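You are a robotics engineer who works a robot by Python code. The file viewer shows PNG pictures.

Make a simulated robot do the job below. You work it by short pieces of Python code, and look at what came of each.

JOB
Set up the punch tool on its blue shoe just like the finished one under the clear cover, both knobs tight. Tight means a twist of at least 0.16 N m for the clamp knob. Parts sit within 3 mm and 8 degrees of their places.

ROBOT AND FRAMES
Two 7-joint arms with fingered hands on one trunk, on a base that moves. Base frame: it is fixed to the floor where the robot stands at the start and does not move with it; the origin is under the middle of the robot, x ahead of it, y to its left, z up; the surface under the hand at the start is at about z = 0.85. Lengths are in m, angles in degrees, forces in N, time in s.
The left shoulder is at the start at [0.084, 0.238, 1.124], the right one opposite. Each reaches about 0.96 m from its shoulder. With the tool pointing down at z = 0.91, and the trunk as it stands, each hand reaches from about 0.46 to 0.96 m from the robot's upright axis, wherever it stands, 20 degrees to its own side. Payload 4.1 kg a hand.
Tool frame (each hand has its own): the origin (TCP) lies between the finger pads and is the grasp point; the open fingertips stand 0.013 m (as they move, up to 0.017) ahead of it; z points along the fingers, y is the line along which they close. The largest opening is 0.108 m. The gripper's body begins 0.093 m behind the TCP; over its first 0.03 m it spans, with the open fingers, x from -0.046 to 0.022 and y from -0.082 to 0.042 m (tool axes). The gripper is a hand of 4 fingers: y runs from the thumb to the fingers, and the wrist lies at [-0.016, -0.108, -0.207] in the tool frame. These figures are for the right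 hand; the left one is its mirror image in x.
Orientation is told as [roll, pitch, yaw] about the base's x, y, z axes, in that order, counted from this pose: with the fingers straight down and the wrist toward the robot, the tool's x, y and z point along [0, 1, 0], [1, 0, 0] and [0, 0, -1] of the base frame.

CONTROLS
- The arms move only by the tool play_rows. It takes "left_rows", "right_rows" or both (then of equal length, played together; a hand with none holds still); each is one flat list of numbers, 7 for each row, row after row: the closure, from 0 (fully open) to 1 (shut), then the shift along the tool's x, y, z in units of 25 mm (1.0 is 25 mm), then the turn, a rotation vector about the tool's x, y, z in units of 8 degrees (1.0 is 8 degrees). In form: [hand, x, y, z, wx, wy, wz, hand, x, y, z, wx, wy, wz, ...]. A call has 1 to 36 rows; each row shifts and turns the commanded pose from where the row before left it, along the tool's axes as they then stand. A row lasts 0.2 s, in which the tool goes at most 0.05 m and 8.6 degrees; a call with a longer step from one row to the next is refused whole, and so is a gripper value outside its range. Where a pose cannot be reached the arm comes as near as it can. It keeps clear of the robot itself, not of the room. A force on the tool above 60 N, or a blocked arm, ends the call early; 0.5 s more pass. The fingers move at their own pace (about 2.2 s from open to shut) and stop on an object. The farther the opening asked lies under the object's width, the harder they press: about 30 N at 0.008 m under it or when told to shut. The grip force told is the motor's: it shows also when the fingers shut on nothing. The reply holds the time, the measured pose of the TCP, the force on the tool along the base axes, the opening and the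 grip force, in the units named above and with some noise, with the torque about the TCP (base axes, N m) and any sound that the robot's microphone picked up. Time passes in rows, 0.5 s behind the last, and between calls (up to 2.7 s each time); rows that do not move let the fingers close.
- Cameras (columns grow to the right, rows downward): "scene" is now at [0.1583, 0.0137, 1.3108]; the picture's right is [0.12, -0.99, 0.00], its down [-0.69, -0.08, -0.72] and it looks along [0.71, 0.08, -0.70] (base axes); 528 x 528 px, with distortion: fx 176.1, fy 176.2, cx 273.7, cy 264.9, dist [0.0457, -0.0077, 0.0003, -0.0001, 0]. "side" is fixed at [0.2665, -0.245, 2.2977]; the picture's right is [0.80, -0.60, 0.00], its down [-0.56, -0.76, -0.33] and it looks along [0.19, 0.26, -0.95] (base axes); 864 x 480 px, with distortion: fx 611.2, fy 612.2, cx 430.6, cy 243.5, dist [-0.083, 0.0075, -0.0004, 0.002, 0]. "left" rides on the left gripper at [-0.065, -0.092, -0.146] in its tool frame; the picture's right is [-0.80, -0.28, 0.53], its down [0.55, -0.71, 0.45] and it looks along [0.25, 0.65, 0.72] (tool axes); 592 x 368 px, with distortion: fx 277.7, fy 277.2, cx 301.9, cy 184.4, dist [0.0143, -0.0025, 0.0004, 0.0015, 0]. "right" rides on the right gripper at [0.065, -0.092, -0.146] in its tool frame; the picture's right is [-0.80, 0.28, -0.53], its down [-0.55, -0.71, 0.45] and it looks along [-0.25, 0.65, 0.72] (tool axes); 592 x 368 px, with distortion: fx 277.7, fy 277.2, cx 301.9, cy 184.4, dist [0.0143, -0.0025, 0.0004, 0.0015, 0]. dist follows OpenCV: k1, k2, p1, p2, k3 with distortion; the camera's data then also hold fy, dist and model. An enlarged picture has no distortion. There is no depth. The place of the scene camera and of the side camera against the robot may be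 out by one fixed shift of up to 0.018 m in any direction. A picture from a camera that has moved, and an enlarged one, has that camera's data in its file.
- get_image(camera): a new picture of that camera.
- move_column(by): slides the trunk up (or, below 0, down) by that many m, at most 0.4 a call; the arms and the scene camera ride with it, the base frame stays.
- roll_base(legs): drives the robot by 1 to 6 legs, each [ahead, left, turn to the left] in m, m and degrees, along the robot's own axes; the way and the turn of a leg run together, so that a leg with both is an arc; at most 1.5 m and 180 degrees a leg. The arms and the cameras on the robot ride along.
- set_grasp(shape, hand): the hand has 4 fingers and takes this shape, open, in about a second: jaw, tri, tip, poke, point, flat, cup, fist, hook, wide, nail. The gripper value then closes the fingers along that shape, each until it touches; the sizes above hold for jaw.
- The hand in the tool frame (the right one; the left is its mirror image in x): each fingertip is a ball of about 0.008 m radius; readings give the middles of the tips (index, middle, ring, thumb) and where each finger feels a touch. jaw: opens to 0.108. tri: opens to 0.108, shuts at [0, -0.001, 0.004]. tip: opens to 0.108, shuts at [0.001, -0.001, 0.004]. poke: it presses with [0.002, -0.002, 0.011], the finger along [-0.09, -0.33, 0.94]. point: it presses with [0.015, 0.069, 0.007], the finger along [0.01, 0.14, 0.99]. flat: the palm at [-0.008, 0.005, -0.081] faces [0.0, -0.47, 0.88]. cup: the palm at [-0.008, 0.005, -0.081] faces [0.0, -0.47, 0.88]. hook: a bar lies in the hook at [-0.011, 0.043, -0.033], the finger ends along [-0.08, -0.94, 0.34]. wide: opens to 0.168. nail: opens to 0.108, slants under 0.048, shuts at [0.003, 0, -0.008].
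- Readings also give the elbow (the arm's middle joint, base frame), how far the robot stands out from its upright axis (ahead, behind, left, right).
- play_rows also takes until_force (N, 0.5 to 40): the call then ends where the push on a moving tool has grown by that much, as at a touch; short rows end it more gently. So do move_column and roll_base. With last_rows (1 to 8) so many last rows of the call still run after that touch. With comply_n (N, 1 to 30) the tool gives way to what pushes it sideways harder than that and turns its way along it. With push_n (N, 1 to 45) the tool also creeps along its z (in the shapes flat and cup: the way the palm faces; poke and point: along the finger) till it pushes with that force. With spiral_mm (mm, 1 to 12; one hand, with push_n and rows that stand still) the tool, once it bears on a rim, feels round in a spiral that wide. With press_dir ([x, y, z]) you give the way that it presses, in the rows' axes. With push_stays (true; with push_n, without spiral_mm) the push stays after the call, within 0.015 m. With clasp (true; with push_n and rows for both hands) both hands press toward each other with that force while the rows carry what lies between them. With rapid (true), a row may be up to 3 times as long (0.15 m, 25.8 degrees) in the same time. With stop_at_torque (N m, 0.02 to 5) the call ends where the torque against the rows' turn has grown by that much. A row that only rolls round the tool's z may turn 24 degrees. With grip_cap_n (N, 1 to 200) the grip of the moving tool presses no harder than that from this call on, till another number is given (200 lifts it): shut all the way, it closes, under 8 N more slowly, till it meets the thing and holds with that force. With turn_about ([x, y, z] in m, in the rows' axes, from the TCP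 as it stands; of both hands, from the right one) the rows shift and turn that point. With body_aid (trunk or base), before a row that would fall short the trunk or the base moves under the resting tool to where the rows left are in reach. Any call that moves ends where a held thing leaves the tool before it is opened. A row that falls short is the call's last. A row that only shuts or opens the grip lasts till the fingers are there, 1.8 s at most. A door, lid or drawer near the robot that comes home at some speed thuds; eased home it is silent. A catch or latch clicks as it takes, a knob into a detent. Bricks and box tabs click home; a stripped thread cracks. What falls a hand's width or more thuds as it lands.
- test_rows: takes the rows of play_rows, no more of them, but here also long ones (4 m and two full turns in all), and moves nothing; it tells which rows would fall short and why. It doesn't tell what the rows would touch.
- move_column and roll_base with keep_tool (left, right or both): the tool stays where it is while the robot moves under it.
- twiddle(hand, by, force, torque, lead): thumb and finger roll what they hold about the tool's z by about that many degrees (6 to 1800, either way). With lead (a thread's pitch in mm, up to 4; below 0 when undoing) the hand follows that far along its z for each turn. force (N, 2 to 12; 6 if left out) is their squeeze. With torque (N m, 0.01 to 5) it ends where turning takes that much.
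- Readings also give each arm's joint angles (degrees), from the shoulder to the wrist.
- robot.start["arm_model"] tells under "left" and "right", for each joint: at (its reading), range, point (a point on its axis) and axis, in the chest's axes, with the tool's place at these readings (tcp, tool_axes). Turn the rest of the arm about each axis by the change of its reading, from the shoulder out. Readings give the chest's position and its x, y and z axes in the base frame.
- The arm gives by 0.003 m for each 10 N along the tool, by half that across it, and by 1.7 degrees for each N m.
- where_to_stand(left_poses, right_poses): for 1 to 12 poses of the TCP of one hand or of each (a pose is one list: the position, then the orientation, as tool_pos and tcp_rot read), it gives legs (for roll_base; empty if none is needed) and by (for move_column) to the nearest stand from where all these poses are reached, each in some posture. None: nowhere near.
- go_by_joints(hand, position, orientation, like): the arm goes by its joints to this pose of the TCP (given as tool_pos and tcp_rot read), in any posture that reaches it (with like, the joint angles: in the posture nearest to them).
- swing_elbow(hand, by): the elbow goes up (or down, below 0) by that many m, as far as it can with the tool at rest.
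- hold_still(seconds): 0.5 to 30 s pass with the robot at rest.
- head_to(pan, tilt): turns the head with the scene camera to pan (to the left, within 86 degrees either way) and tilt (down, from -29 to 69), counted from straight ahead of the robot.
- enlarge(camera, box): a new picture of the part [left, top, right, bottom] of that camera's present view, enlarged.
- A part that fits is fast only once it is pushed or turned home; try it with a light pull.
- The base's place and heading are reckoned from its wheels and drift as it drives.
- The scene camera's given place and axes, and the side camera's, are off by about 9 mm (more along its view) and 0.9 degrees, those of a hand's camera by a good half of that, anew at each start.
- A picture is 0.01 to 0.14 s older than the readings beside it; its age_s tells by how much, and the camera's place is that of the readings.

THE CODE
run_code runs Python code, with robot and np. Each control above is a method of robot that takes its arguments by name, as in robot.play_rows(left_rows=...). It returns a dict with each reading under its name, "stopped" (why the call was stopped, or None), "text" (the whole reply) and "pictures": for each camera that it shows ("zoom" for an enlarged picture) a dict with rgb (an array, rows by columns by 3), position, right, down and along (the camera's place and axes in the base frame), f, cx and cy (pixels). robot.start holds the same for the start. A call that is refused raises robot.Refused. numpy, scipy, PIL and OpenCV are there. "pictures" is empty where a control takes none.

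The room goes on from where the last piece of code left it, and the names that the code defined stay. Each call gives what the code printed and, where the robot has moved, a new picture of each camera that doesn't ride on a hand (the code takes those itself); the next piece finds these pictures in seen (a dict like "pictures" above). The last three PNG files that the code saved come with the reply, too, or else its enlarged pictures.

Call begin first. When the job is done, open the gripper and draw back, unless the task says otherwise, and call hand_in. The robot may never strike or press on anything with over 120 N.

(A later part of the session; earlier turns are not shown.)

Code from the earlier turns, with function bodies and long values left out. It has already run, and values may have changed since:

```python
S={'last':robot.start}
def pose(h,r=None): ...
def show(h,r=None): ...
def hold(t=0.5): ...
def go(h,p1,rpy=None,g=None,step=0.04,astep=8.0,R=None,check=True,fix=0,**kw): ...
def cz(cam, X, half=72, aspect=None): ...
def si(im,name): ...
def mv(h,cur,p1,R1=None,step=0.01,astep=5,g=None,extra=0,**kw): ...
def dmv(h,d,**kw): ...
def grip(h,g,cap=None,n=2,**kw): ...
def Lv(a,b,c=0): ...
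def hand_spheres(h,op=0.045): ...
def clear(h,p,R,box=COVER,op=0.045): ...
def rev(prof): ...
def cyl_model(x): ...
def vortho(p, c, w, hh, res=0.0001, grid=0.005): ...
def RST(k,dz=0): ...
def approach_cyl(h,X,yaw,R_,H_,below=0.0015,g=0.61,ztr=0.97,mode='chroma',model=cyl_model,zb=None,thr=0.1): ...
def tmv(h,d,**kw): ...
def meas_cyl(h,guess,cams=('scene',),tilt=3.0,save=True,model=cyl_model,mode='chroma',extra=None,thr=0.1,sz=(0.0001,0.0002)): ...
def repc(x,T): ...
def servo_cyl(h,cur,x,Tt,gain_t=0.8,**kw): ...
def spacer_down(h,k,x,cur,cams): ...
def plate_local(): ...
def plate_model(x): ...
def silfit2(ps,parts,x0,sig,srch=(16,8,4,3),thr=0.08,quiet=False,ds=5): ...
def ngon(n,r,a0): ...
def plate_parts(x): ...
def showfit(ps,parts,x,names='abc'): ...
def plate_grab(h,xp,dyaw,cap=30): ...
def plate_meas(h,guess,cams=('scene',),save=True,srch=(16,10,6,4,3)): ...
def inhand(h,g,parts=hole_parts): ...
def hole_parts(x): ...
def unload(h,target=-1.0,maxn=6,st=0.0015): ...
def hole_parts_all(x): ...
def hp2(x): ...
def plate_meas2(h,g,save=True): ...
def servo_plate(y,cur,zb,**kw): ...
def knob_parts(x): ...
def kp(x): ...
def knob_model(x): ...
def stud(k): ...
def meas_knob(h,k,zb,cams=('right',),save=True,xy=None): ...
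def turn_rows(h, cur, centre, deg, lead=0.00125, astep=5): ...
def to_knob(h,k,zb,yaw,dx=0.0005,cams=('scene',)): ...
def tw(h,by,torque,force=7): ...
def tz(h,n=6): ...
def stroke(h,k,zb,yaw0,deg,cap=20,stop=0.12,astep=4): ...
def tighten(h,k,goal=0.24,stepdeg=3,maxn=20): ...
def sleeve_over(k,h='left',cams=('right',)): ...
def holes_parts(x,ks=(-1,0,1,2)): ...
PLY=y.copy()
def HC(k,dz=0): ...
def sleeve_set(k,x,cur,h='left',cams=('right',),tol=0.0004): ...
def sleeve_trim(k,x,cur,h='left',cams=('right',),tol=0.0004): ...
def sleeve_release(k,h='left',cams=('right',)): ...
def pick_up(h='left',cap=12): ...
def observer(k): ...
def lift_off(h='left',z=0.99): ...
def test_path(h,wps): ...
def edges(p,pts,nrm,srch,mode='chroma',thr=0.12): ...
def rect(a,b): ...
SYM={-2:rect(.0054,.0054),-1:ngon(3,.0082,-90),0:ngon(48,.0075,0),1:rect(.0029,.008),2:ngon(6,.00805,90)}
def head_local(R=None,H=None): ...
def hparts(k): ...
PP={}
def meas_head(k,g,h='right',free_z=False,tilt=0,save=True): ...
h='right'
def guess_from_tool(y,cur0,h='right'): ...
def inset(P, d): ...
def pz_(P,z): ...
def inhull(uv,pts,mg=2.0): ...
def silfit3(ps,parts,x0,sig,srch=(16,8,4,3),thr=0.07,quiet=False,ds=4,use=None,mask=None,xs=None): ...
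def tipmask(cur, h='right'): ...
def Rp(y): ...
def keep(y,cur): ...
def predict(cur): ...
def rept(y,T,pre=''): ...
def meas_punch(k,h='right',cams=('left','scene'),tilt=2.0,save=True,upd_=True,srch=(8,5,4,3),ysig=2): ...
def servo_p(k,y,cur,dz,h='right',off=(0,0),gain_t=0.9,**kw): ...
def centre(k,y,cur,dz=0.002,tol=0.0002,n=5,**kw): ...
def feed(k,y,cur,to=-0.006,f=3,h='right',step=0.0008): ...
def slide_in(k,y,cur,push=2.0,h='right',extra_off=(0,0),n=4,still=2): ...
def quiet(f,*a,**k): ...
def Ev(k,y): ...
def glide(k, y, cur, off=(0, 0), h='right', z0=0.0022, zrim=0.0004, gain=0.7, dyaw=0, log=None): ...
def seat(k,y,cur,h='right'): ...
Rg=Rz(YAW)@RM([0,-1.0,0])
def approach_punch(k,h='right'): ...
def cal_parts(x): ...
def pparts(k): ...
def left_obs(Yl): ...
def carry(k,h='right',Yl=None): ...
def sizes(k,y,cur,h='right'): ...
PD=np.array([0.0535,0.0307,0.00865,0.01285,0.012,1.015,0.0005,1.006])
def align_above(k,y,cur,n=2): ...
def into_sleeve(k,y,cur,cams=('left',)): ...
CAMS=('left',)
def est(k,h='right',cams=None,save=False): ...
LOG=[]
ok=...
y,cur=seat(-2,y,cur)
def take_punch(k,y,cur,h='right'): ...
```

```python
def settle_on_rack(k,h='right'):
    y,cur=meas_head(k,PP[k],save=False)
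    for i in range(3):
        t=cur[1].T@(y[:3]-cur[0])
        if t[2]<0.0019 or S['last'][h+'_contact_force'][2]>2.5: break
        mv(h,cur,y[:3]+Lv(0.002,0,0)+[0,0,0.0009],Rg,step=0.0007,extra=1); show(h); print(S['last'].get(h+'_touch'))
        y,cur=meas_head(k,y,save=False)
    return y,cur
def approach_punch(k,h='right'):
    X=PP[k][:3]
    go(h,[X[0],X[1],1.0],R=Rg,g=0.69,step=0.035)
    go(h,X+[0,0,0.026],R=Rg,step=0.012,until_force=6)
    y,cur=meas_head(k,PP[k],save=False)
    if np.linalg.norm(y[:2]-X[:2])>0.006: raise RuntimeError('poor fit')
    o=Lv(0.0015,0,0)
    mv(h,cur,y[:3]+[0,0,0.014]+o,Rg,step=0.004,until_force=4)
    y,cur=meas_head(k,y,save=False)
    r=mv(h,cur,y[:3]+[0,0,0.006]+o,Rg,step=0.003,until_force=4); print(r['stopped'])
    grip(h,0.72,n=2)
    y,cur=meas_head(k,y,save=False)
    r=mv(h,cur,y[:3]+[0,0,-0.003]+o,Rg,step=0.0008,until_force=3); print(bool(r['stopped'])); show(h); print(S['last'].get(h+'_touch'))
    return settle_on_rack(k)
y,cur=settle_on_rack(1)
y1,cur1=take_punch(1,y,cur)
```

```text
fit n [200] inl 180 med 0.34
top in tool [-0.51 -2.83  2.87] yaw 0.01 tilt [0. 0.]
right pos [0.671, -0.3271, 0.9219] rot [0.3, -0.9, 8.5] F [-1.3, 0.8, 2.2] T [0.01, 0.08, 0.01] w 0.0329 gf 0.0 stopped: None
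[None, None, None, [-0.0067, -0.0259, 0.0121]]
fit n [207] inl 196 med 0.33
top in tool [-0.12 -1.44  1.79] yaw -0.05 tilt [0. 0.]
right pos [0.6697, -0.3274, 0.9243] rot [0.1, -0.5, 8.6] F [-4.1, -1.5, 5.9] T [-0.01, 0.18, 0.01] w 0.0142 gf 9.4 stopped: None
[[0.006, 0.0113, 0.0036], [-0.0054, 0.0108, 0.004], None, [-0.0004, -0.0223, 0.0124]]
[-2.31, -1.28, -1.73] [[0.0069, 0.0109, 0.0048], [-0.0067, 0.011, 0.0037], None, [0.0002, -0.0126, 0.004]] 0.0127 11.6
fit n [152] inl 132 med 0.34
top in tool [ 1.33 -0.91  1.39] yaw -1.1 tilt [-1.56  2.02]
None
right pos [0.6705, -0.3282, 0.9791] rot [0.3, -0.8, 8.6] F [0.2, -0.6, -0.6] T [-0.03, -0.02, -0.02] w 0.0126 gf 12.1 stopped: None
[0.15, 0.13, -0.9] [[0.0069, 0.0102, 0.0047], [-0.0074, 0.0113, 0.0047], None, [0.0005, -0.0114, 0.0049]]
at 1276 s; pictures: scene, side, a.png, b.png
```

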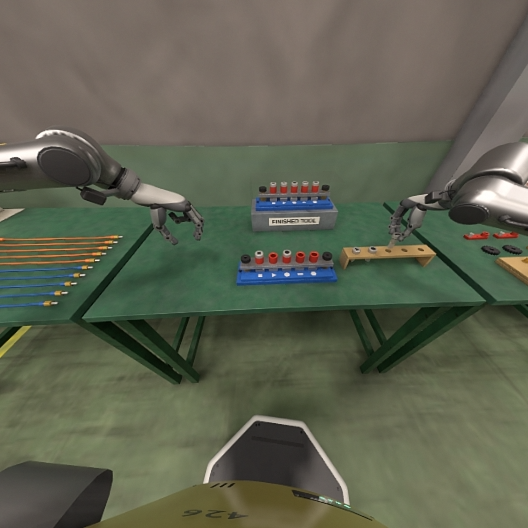

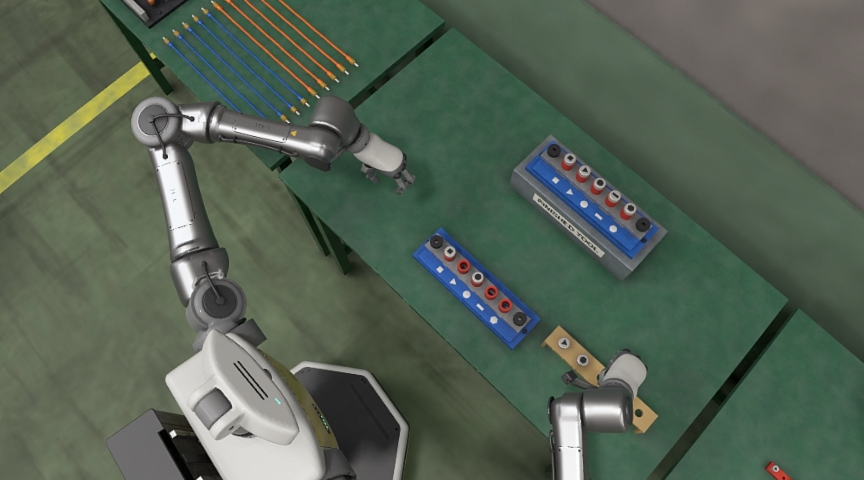

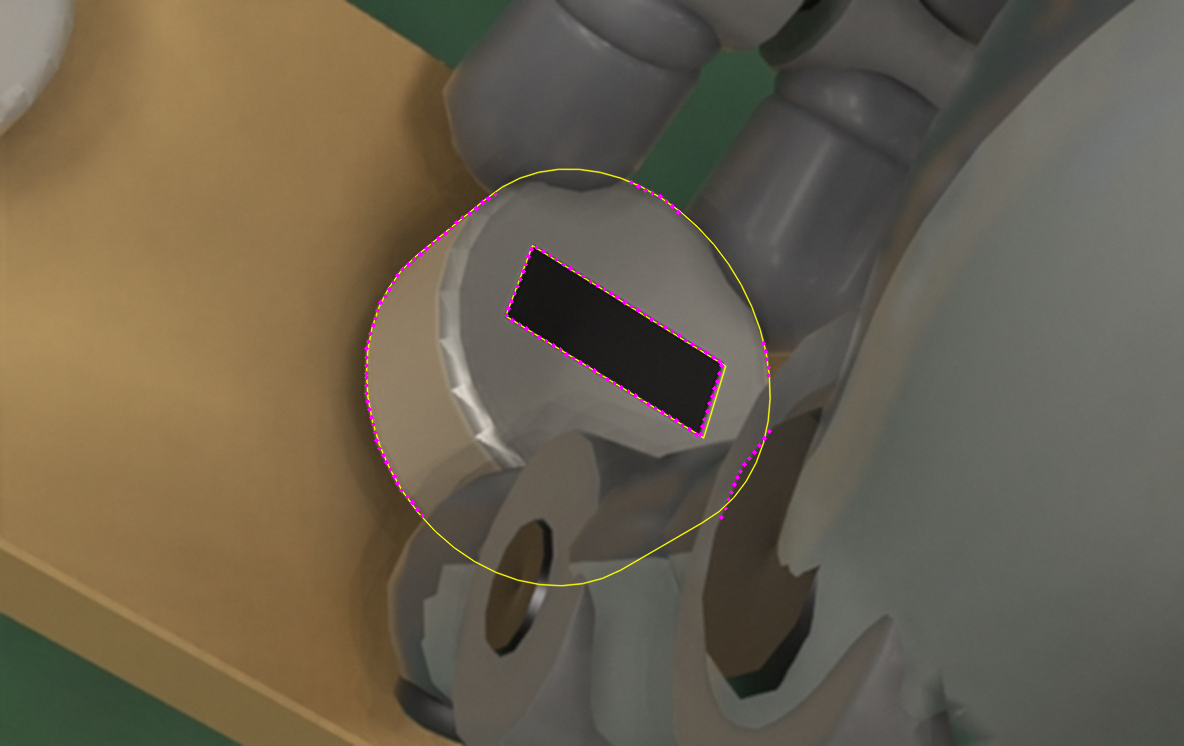

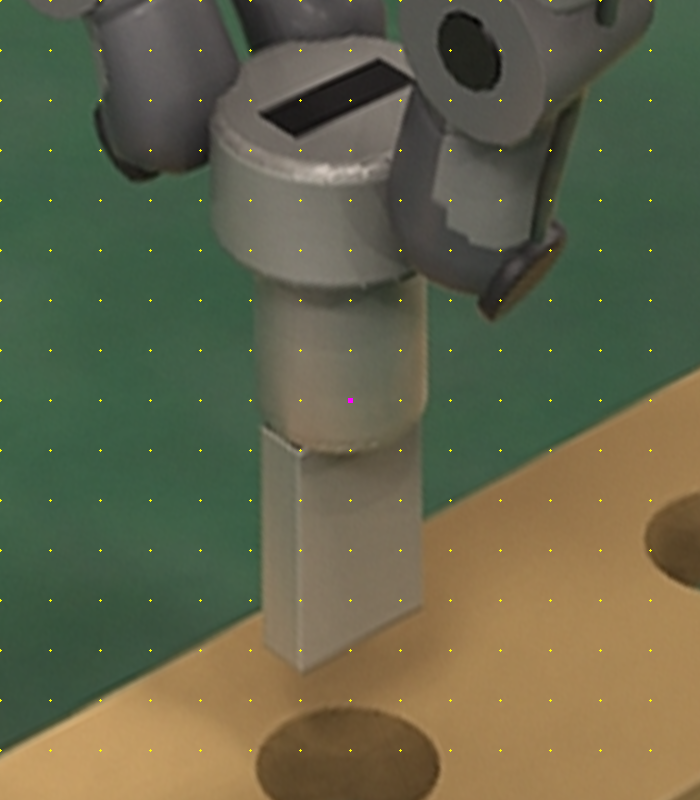

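```python
y,cur=carry(1,Yl=0.19); y2=sizes(1,y,cur)
```

```text
right pos [0.5975, -0.0307, 1.0085] rot [0.1, -1.0, 8.4] F [0.1, 0.5, -1.3] T [-0.04, 0.0, -0.02] w 0.0125 gf 12.5 stopped: None
[[0.0066, 0.0105, 0.0041], [-0.0071, 0.0107, 0.0042], None, [0.0, -0.012, 0.0045]]
fit n [148, 150, 86] inl 317 med 0.3
pred tip err [ 2.78 -1.74 45.95] yaw -1.18 tilt [-0.31 -0.3 ]
meas tip err [ 3.84 -2.85 44.27] yaw -1.61 tilt [-0.86 -0.23]
fit n [148, 149, 85] inl 320 med 0.31
pred tip err [ 3.84 -2.85 44.27] yaw -1.61 tilt [-0.86 -0.23]
meas tip err [ 3.85 -2.85 44.27] yaw -1.64 tilt [-0.86 -0.23]
fit n [146, 145, 82] inl 330 med 0.3
free tip err [ 3.66 -2.68 44.59] yaw -1.44 tilt [-0.7   0.04]
[  53.1344   30.4907    8.5974   12.85     12.     1002.2883    0.5    1006.    ]
fit n [44, 48, 43] inl 130 med 0.28
profile only tip err [ 3.63 -2.7  44.61] yaw -1.3 tilt [-0.7   0.04]
at 1284 s; pictures: scene, side, a.png, b.png, c.png
```

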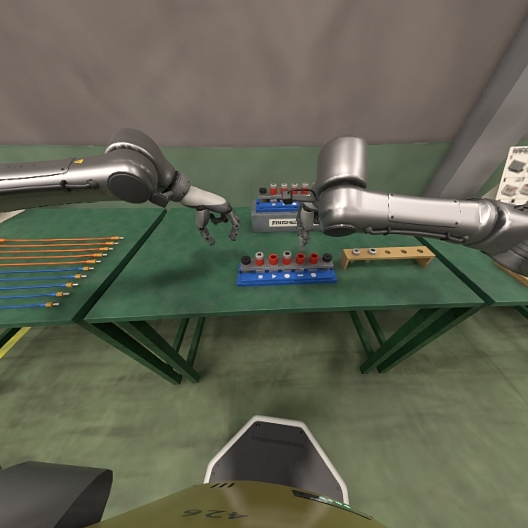

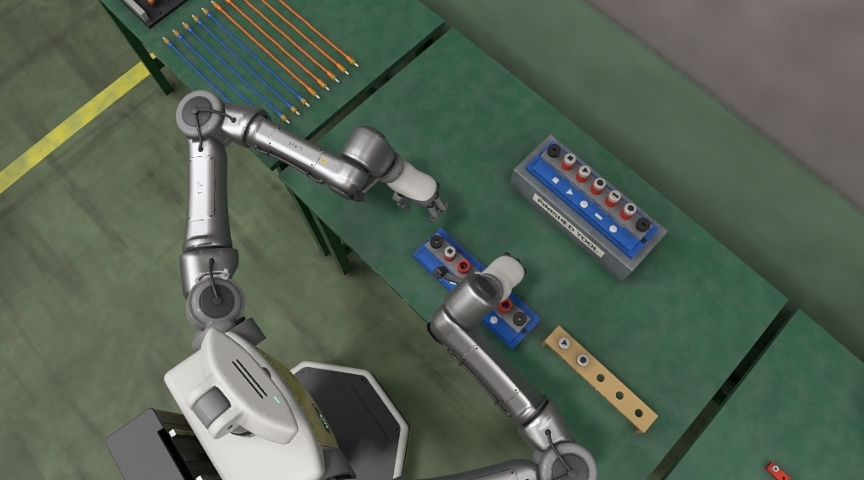

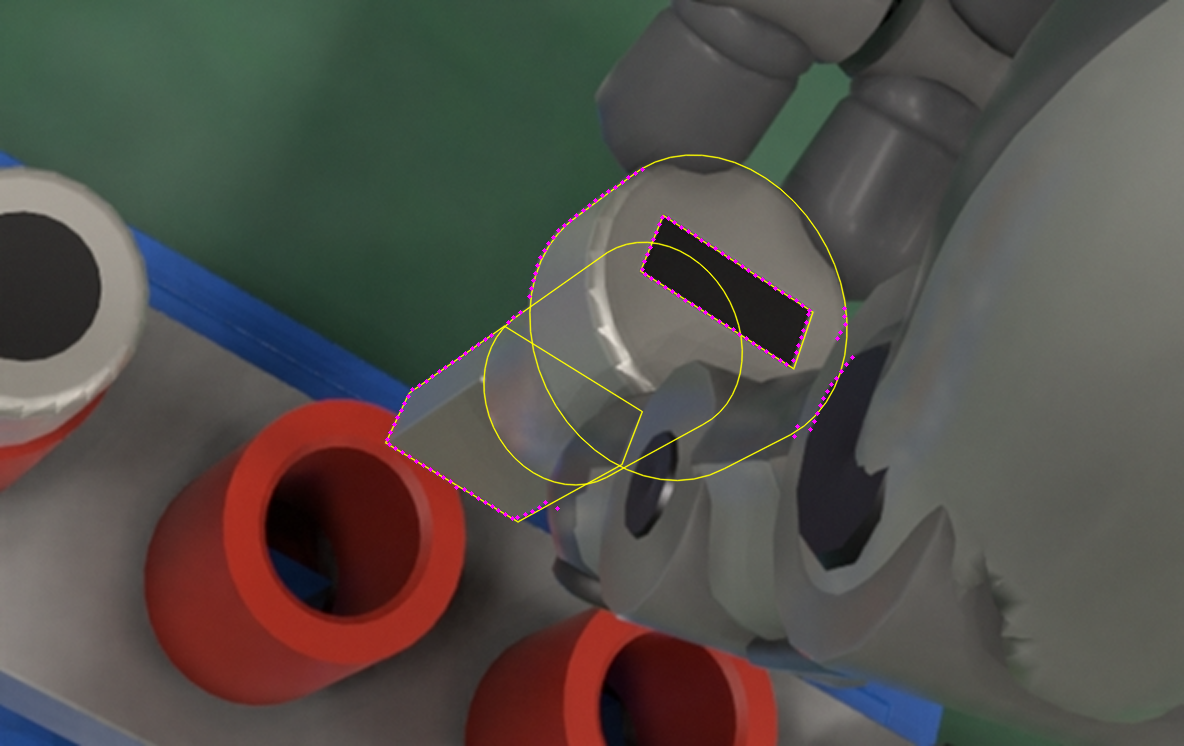

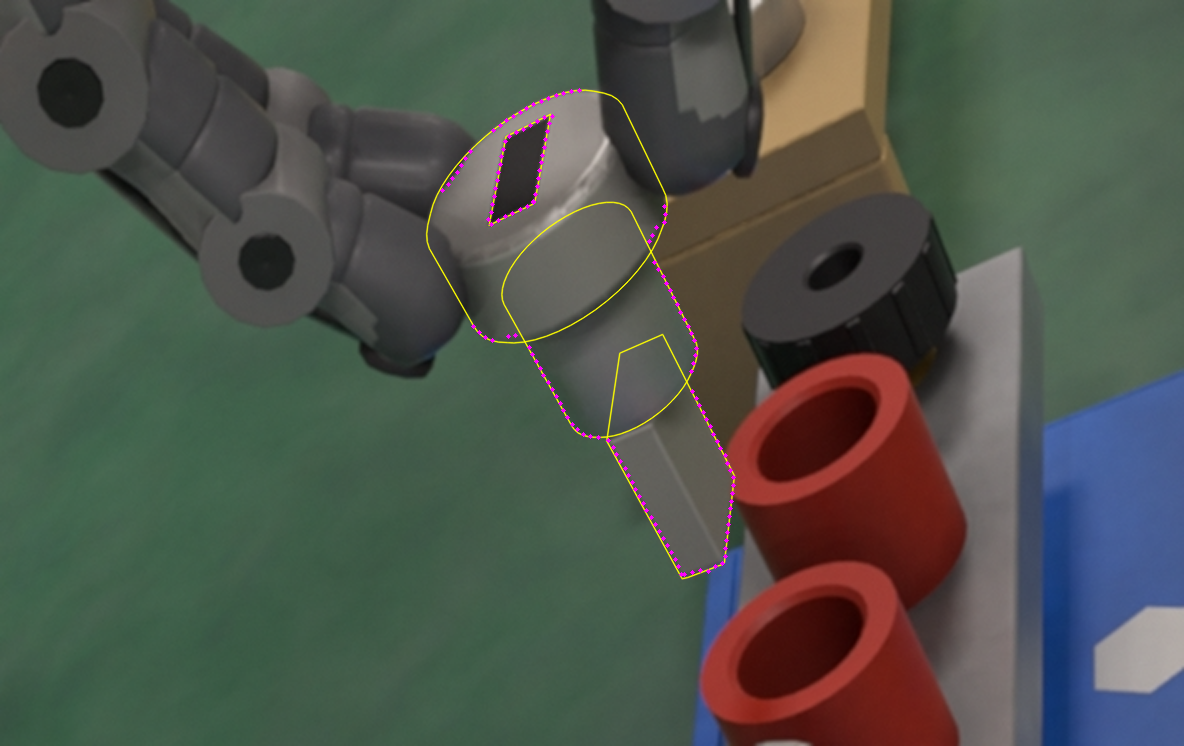

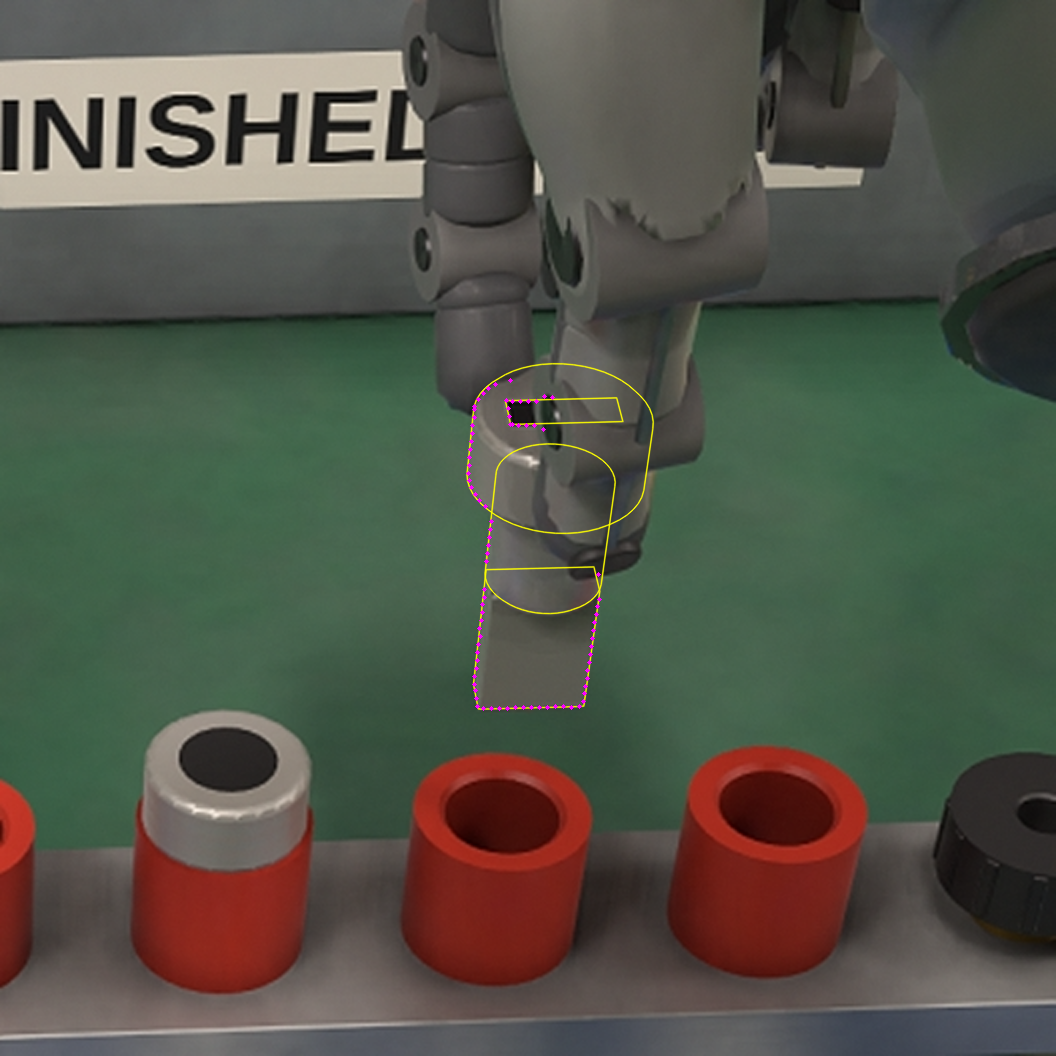

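```python
SYM[1]=rect(.0029,.00788); PD[0]=0.0533; PD[1]=0.0306; PD[5]=1.012
CAMS=('left','scene')
y,cur=meas_punch(1,save=False)
y,cur=align_above(1,y,cur)
if np.linalg.norm(Ev(1,y)[:2])>0.6:
    servo_p(1,y,cur,0.027,gain_t=0,step=0.002,extra=1,until_force=2.5); y,cur=est(1); print(Ev(1,y))
y,cur=into_sleeve(1,y,cur,cams=CAMS); y,cur=est(1,save=True)
```

```text
fit n [150, 147, 86] inl 336 med 0.3
pred tip err [ 3.85 -2.85 44.27] yaw -1.64 tilt [-0.86 -0.23]
meas tip err [ 3.72 -2.71 44.48] yaw -1.54 tilt [-0.82 -0.09]
fit n [146, 142, 83] inl 331 med 0.39
pred tip err [-0.28  1.1  29.99] yaw -0.02 tilt [-0.61  0.11]
meas tip err [-0.31  1.12 29.98] yaw -0.14 tilt [-0.62  0.14]
fit n [148, 140, 83] inl 337 med 0.29
pred tip err [-0.51  0.13 27.81] yaw 0.18 tilt [0.17 0.07]
meas tip err [-0.7  -0.07 27.67] yaw 0.82 tilt [-0.16  0.13]
in-hand spread [0.19 0.2  0.13]
[ 1.0734 -0.7812 27.5119]
[ 0.06  0.62 17.51] yaw -0.12 [0.04 0.07]
[-0.22  0.1   8.22] yaw -0.01 [0.03 0.06]
[-0.3  -1.07  2.59] yaw -0.25 [0.05 0.07]
at 1292 s; pictures: scene, side, a.png, b.png, c.png
```

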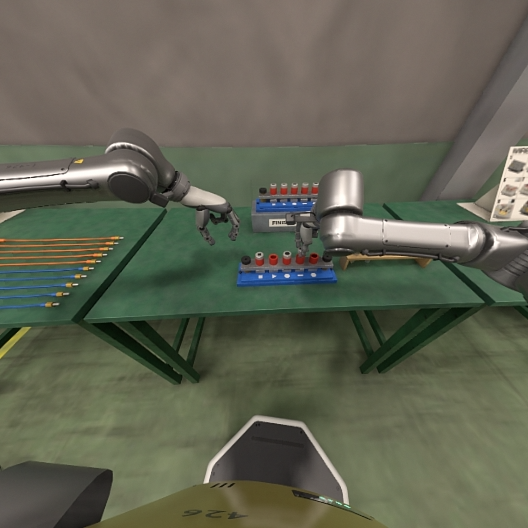

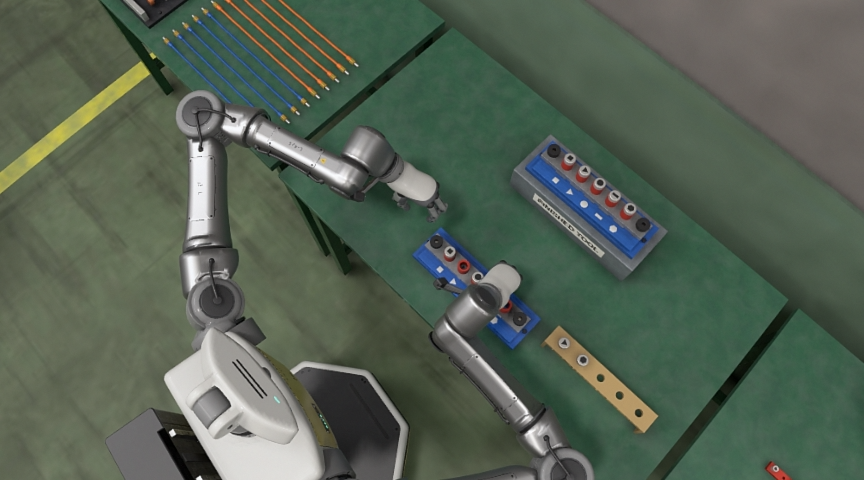

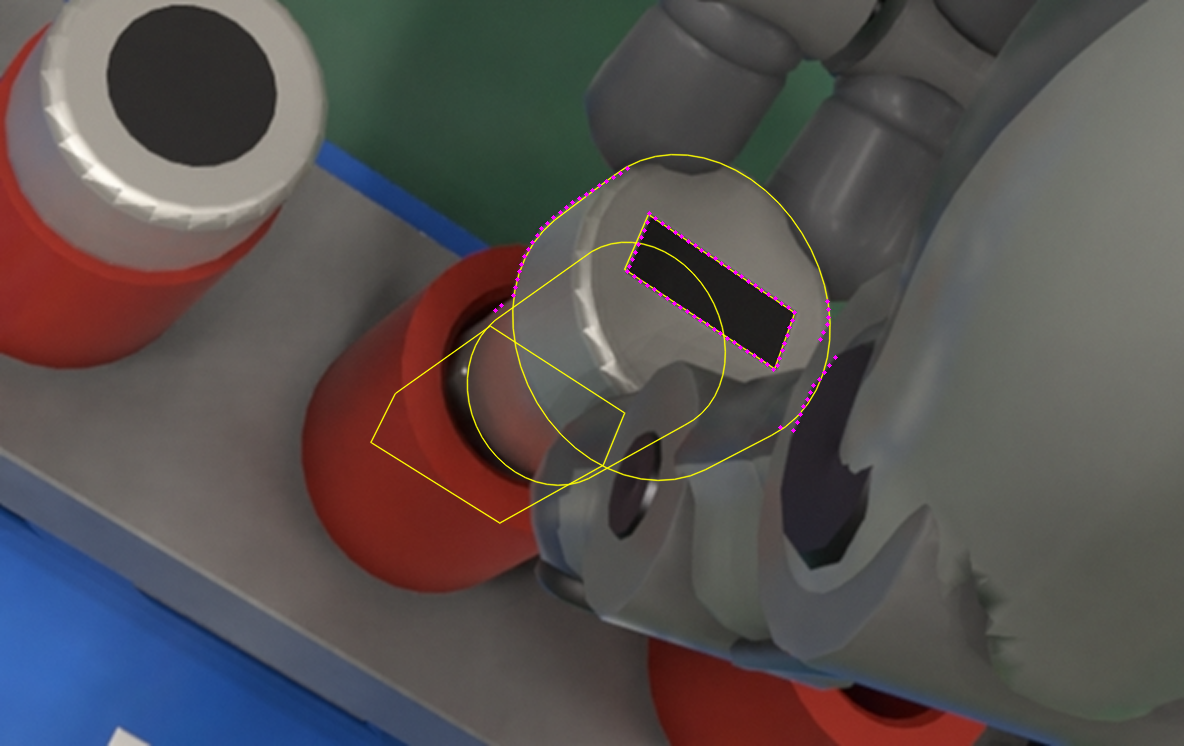

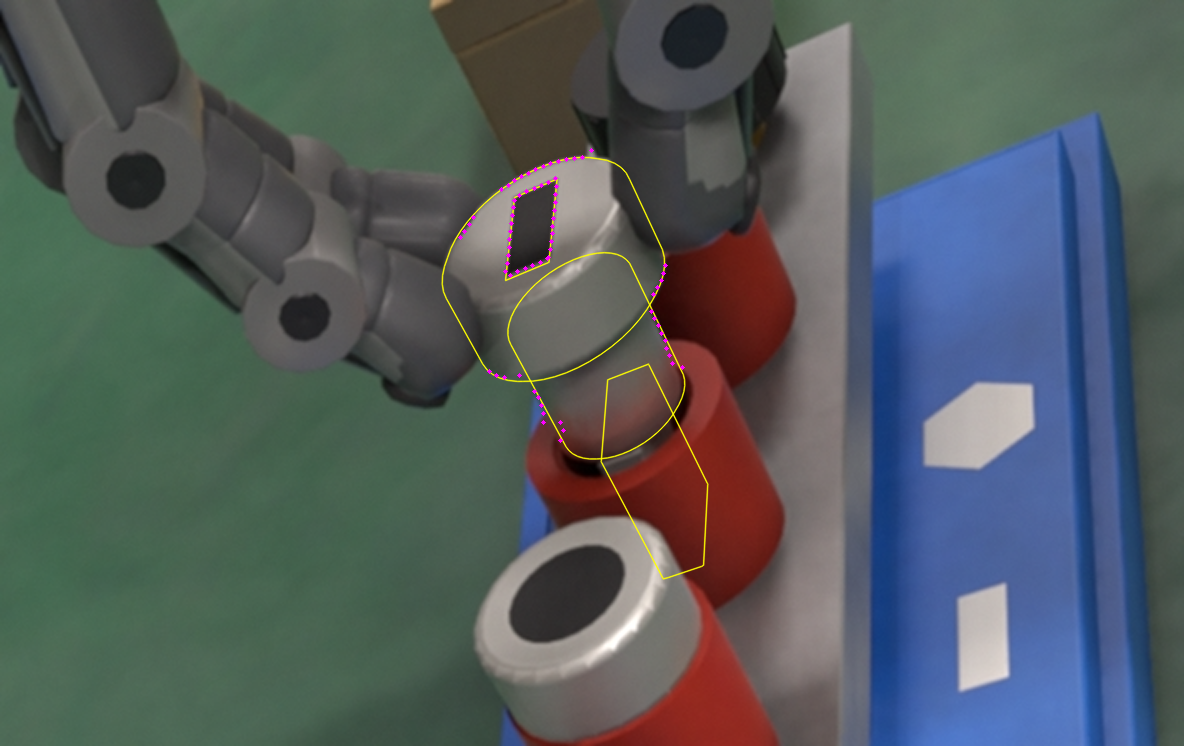

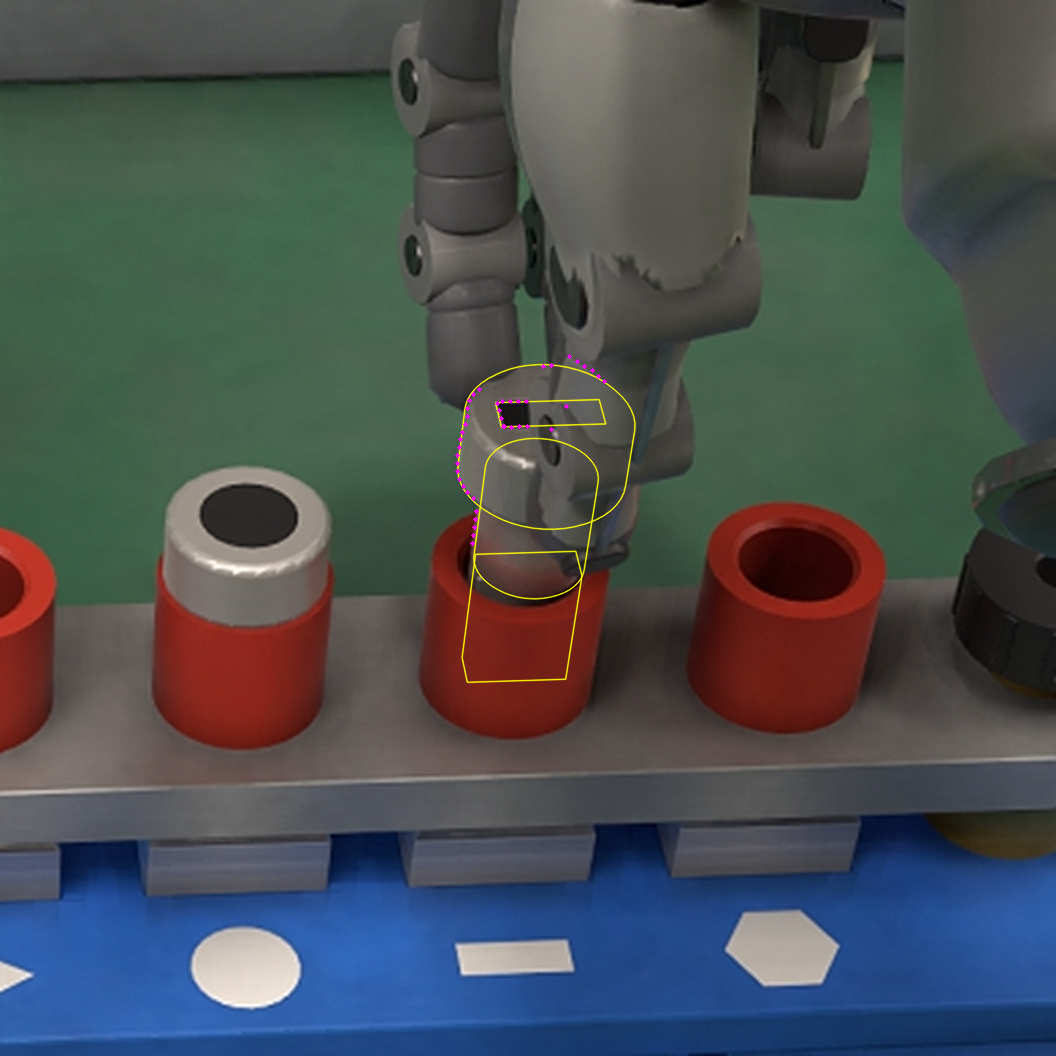

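```python
LOG=[]
for off in [(0,0),(0.3,0.3),(-0.3,-0.3),(0.3,-0.3)]:
    ok,y,cur=glide(1,y,cur,off,log=LOG,gain=0.6)
    if ok: break
show(h); y,cur=est(1,save=True); print(ok,Ev(1,y),y[3]-PLY[3])
```

```text
rim (0, 0) F -0.4 yaw -0.45 [[-0.84, -0.0, 0.25], [-0.37, -0.02, 0.17], [0.52, -0.15, 0.1]]
rim (0.3, 0.3) F -0.6 yaw -0.11 [[0.96, 0.44, 0.76], [0.17, 0.16, 0.53], [0.33, 0.57, 0.35]]
IN [[-0.34, 1.33, 2.09], [-0.9, -0.44, 1.54], [-0.46, 0.08, 1.13], [0.04, 0.4, 0.56], [0.18, 0.09, 0.4], [-0.37, -0.54, -0.08], [-0.23, -0.87, -1.36]]
right pos [0.5928, -0.032, 0.9607] rot [1.1, -0.9, 11.1] F [-0.6, 0.0, -0.9] T [0.02, 0.05, -0.01] w 0.0146 gf 12.5 stopped: None
True [-0.236  -0.8678 -1.3578] -0.3295014676174848
at 1312 s; pictures: scene, side, a.png, b.png, c.png
```

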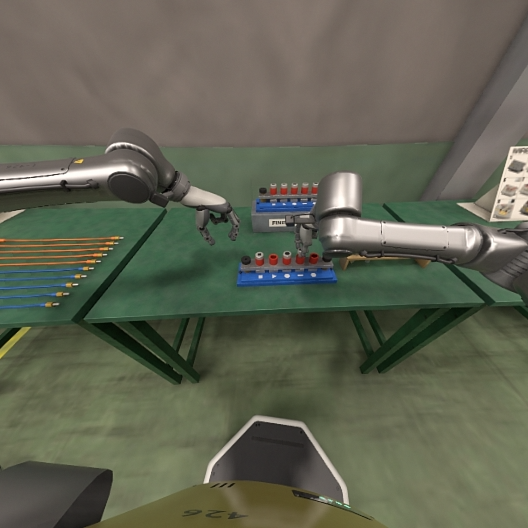

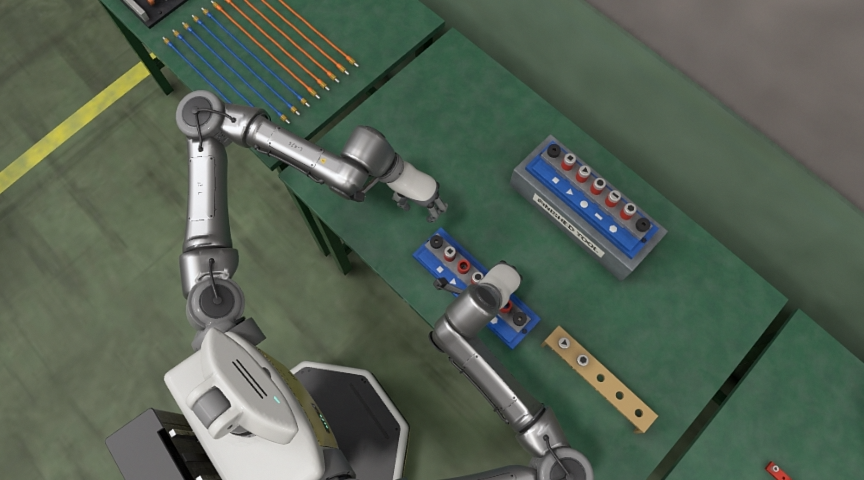

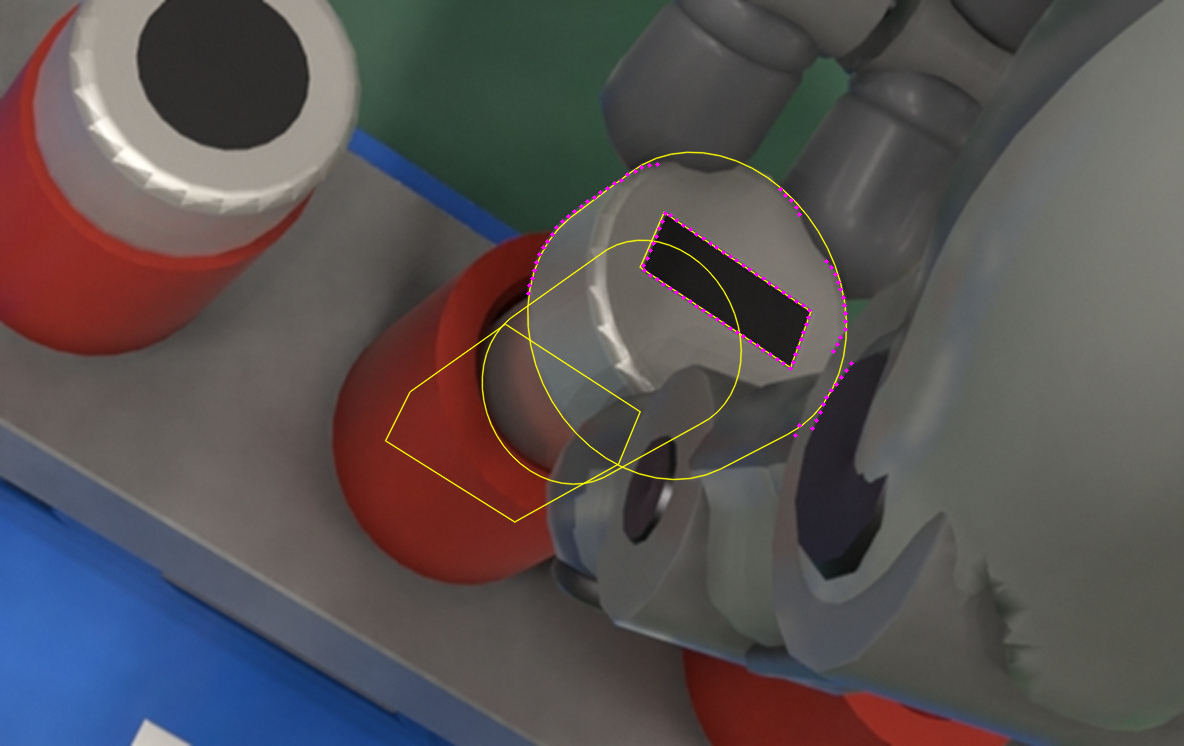

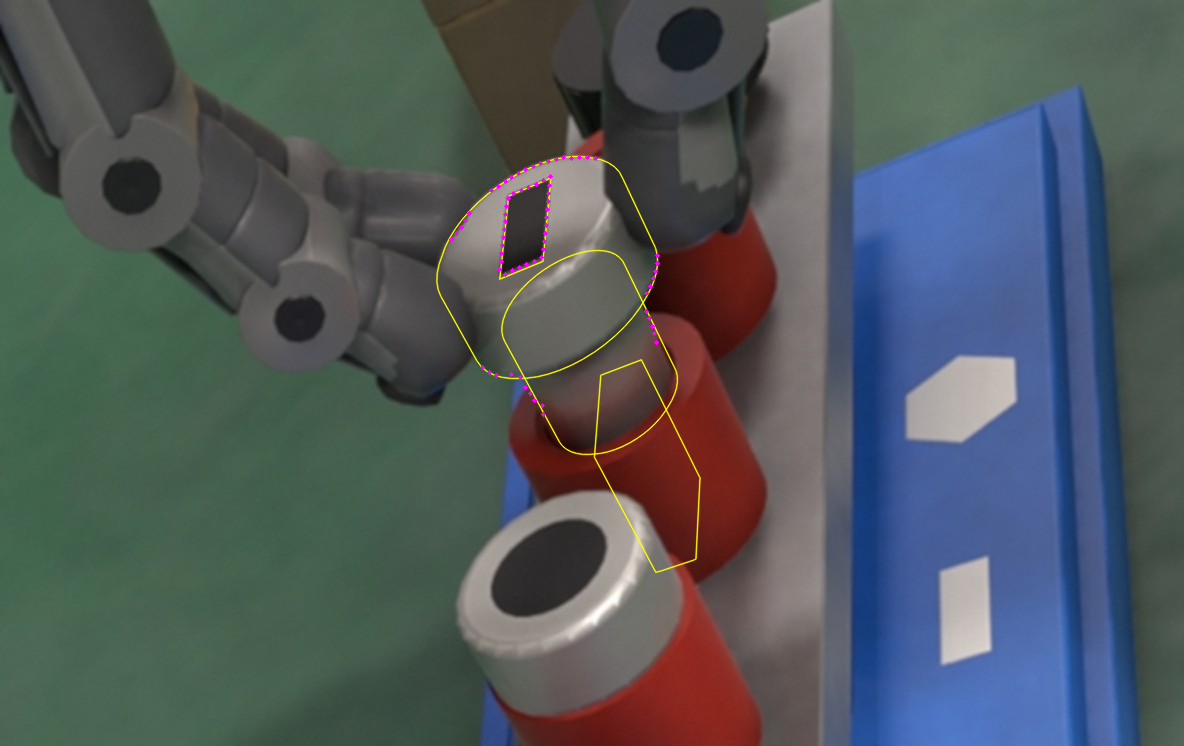

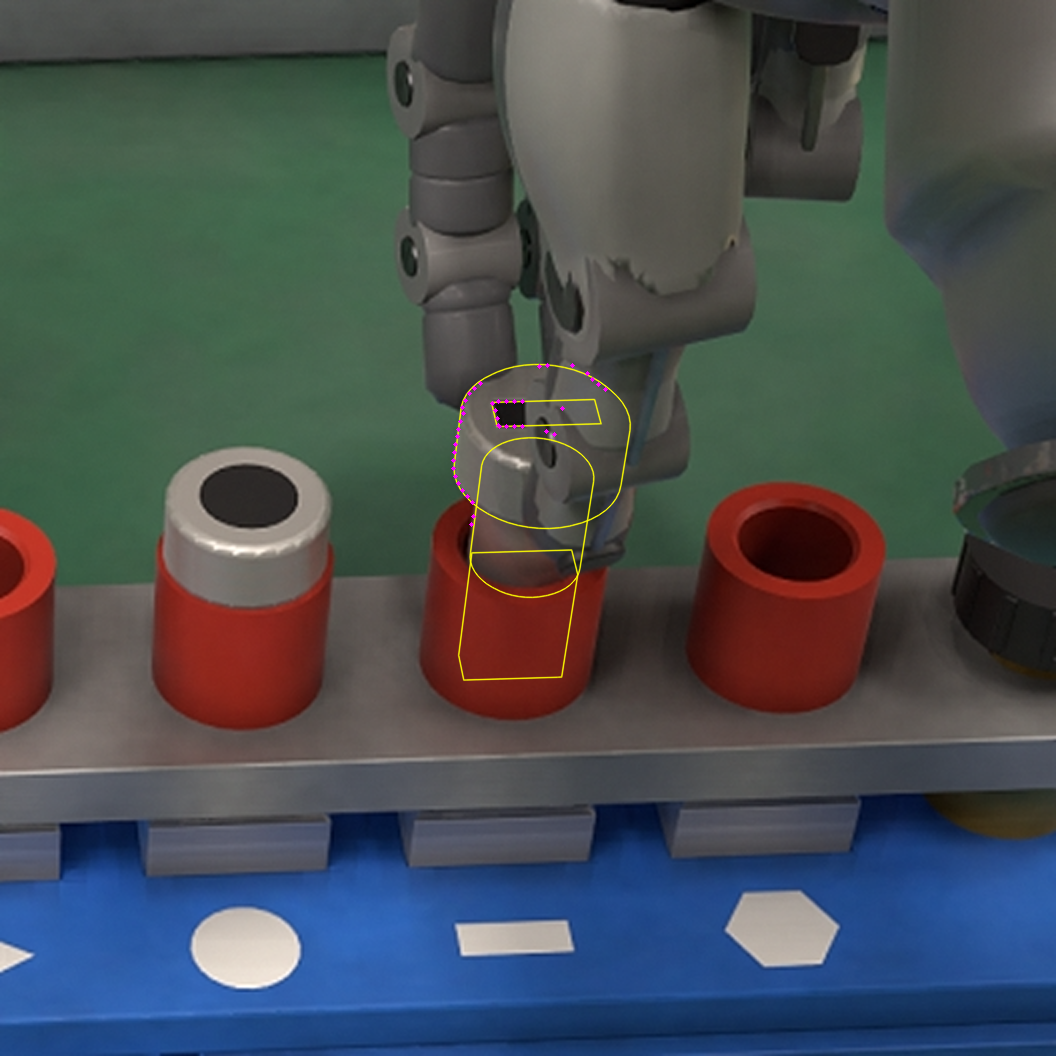

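```python
y,cur=seat(1,y,cur); print('yaw',y[3]-PLY[3])
```

```text
right pos [0.595, -0.031, 0.9565] rot [1.1, -0.9, 11.1] F [-0.6, 0.5, -0.9] T [0.0, 0.0, 0.01] w 0.0146 gf 12.0 stopped: None
[-0.19 -0.25 -7.53] head top over shoe 77.59
right pos [0.5937, -0.0304, 0.9492] rot [1.1, -0.9, 11.1] F [0.6, -0.6, -0.1] T [0.01, -0.01, 0.01] w 0.0146 gf 12.5 stopped: None
[ -0.14   0.07 -14.01] head top over shoe 71.11
right pos [0.5931, -0.0314, 0.9466] rot [1.1, -0.9, 11.1] F [-0.3, 0.4, 0.6] T [-0.05, 0.0, 0.0] w 0.0149 gf 12.3 stopped: stopped in row 4 (right hand): the force on the tool changed by as much as was asked; the commanded pose now lies on the row's line, as far along as the tool got
[ -0.07  -0.26 -16.42] head top over shoe 68.7
yaw 0.09032412094984288
at 1317 s; pictures: scene, side, a.png, b.png
```

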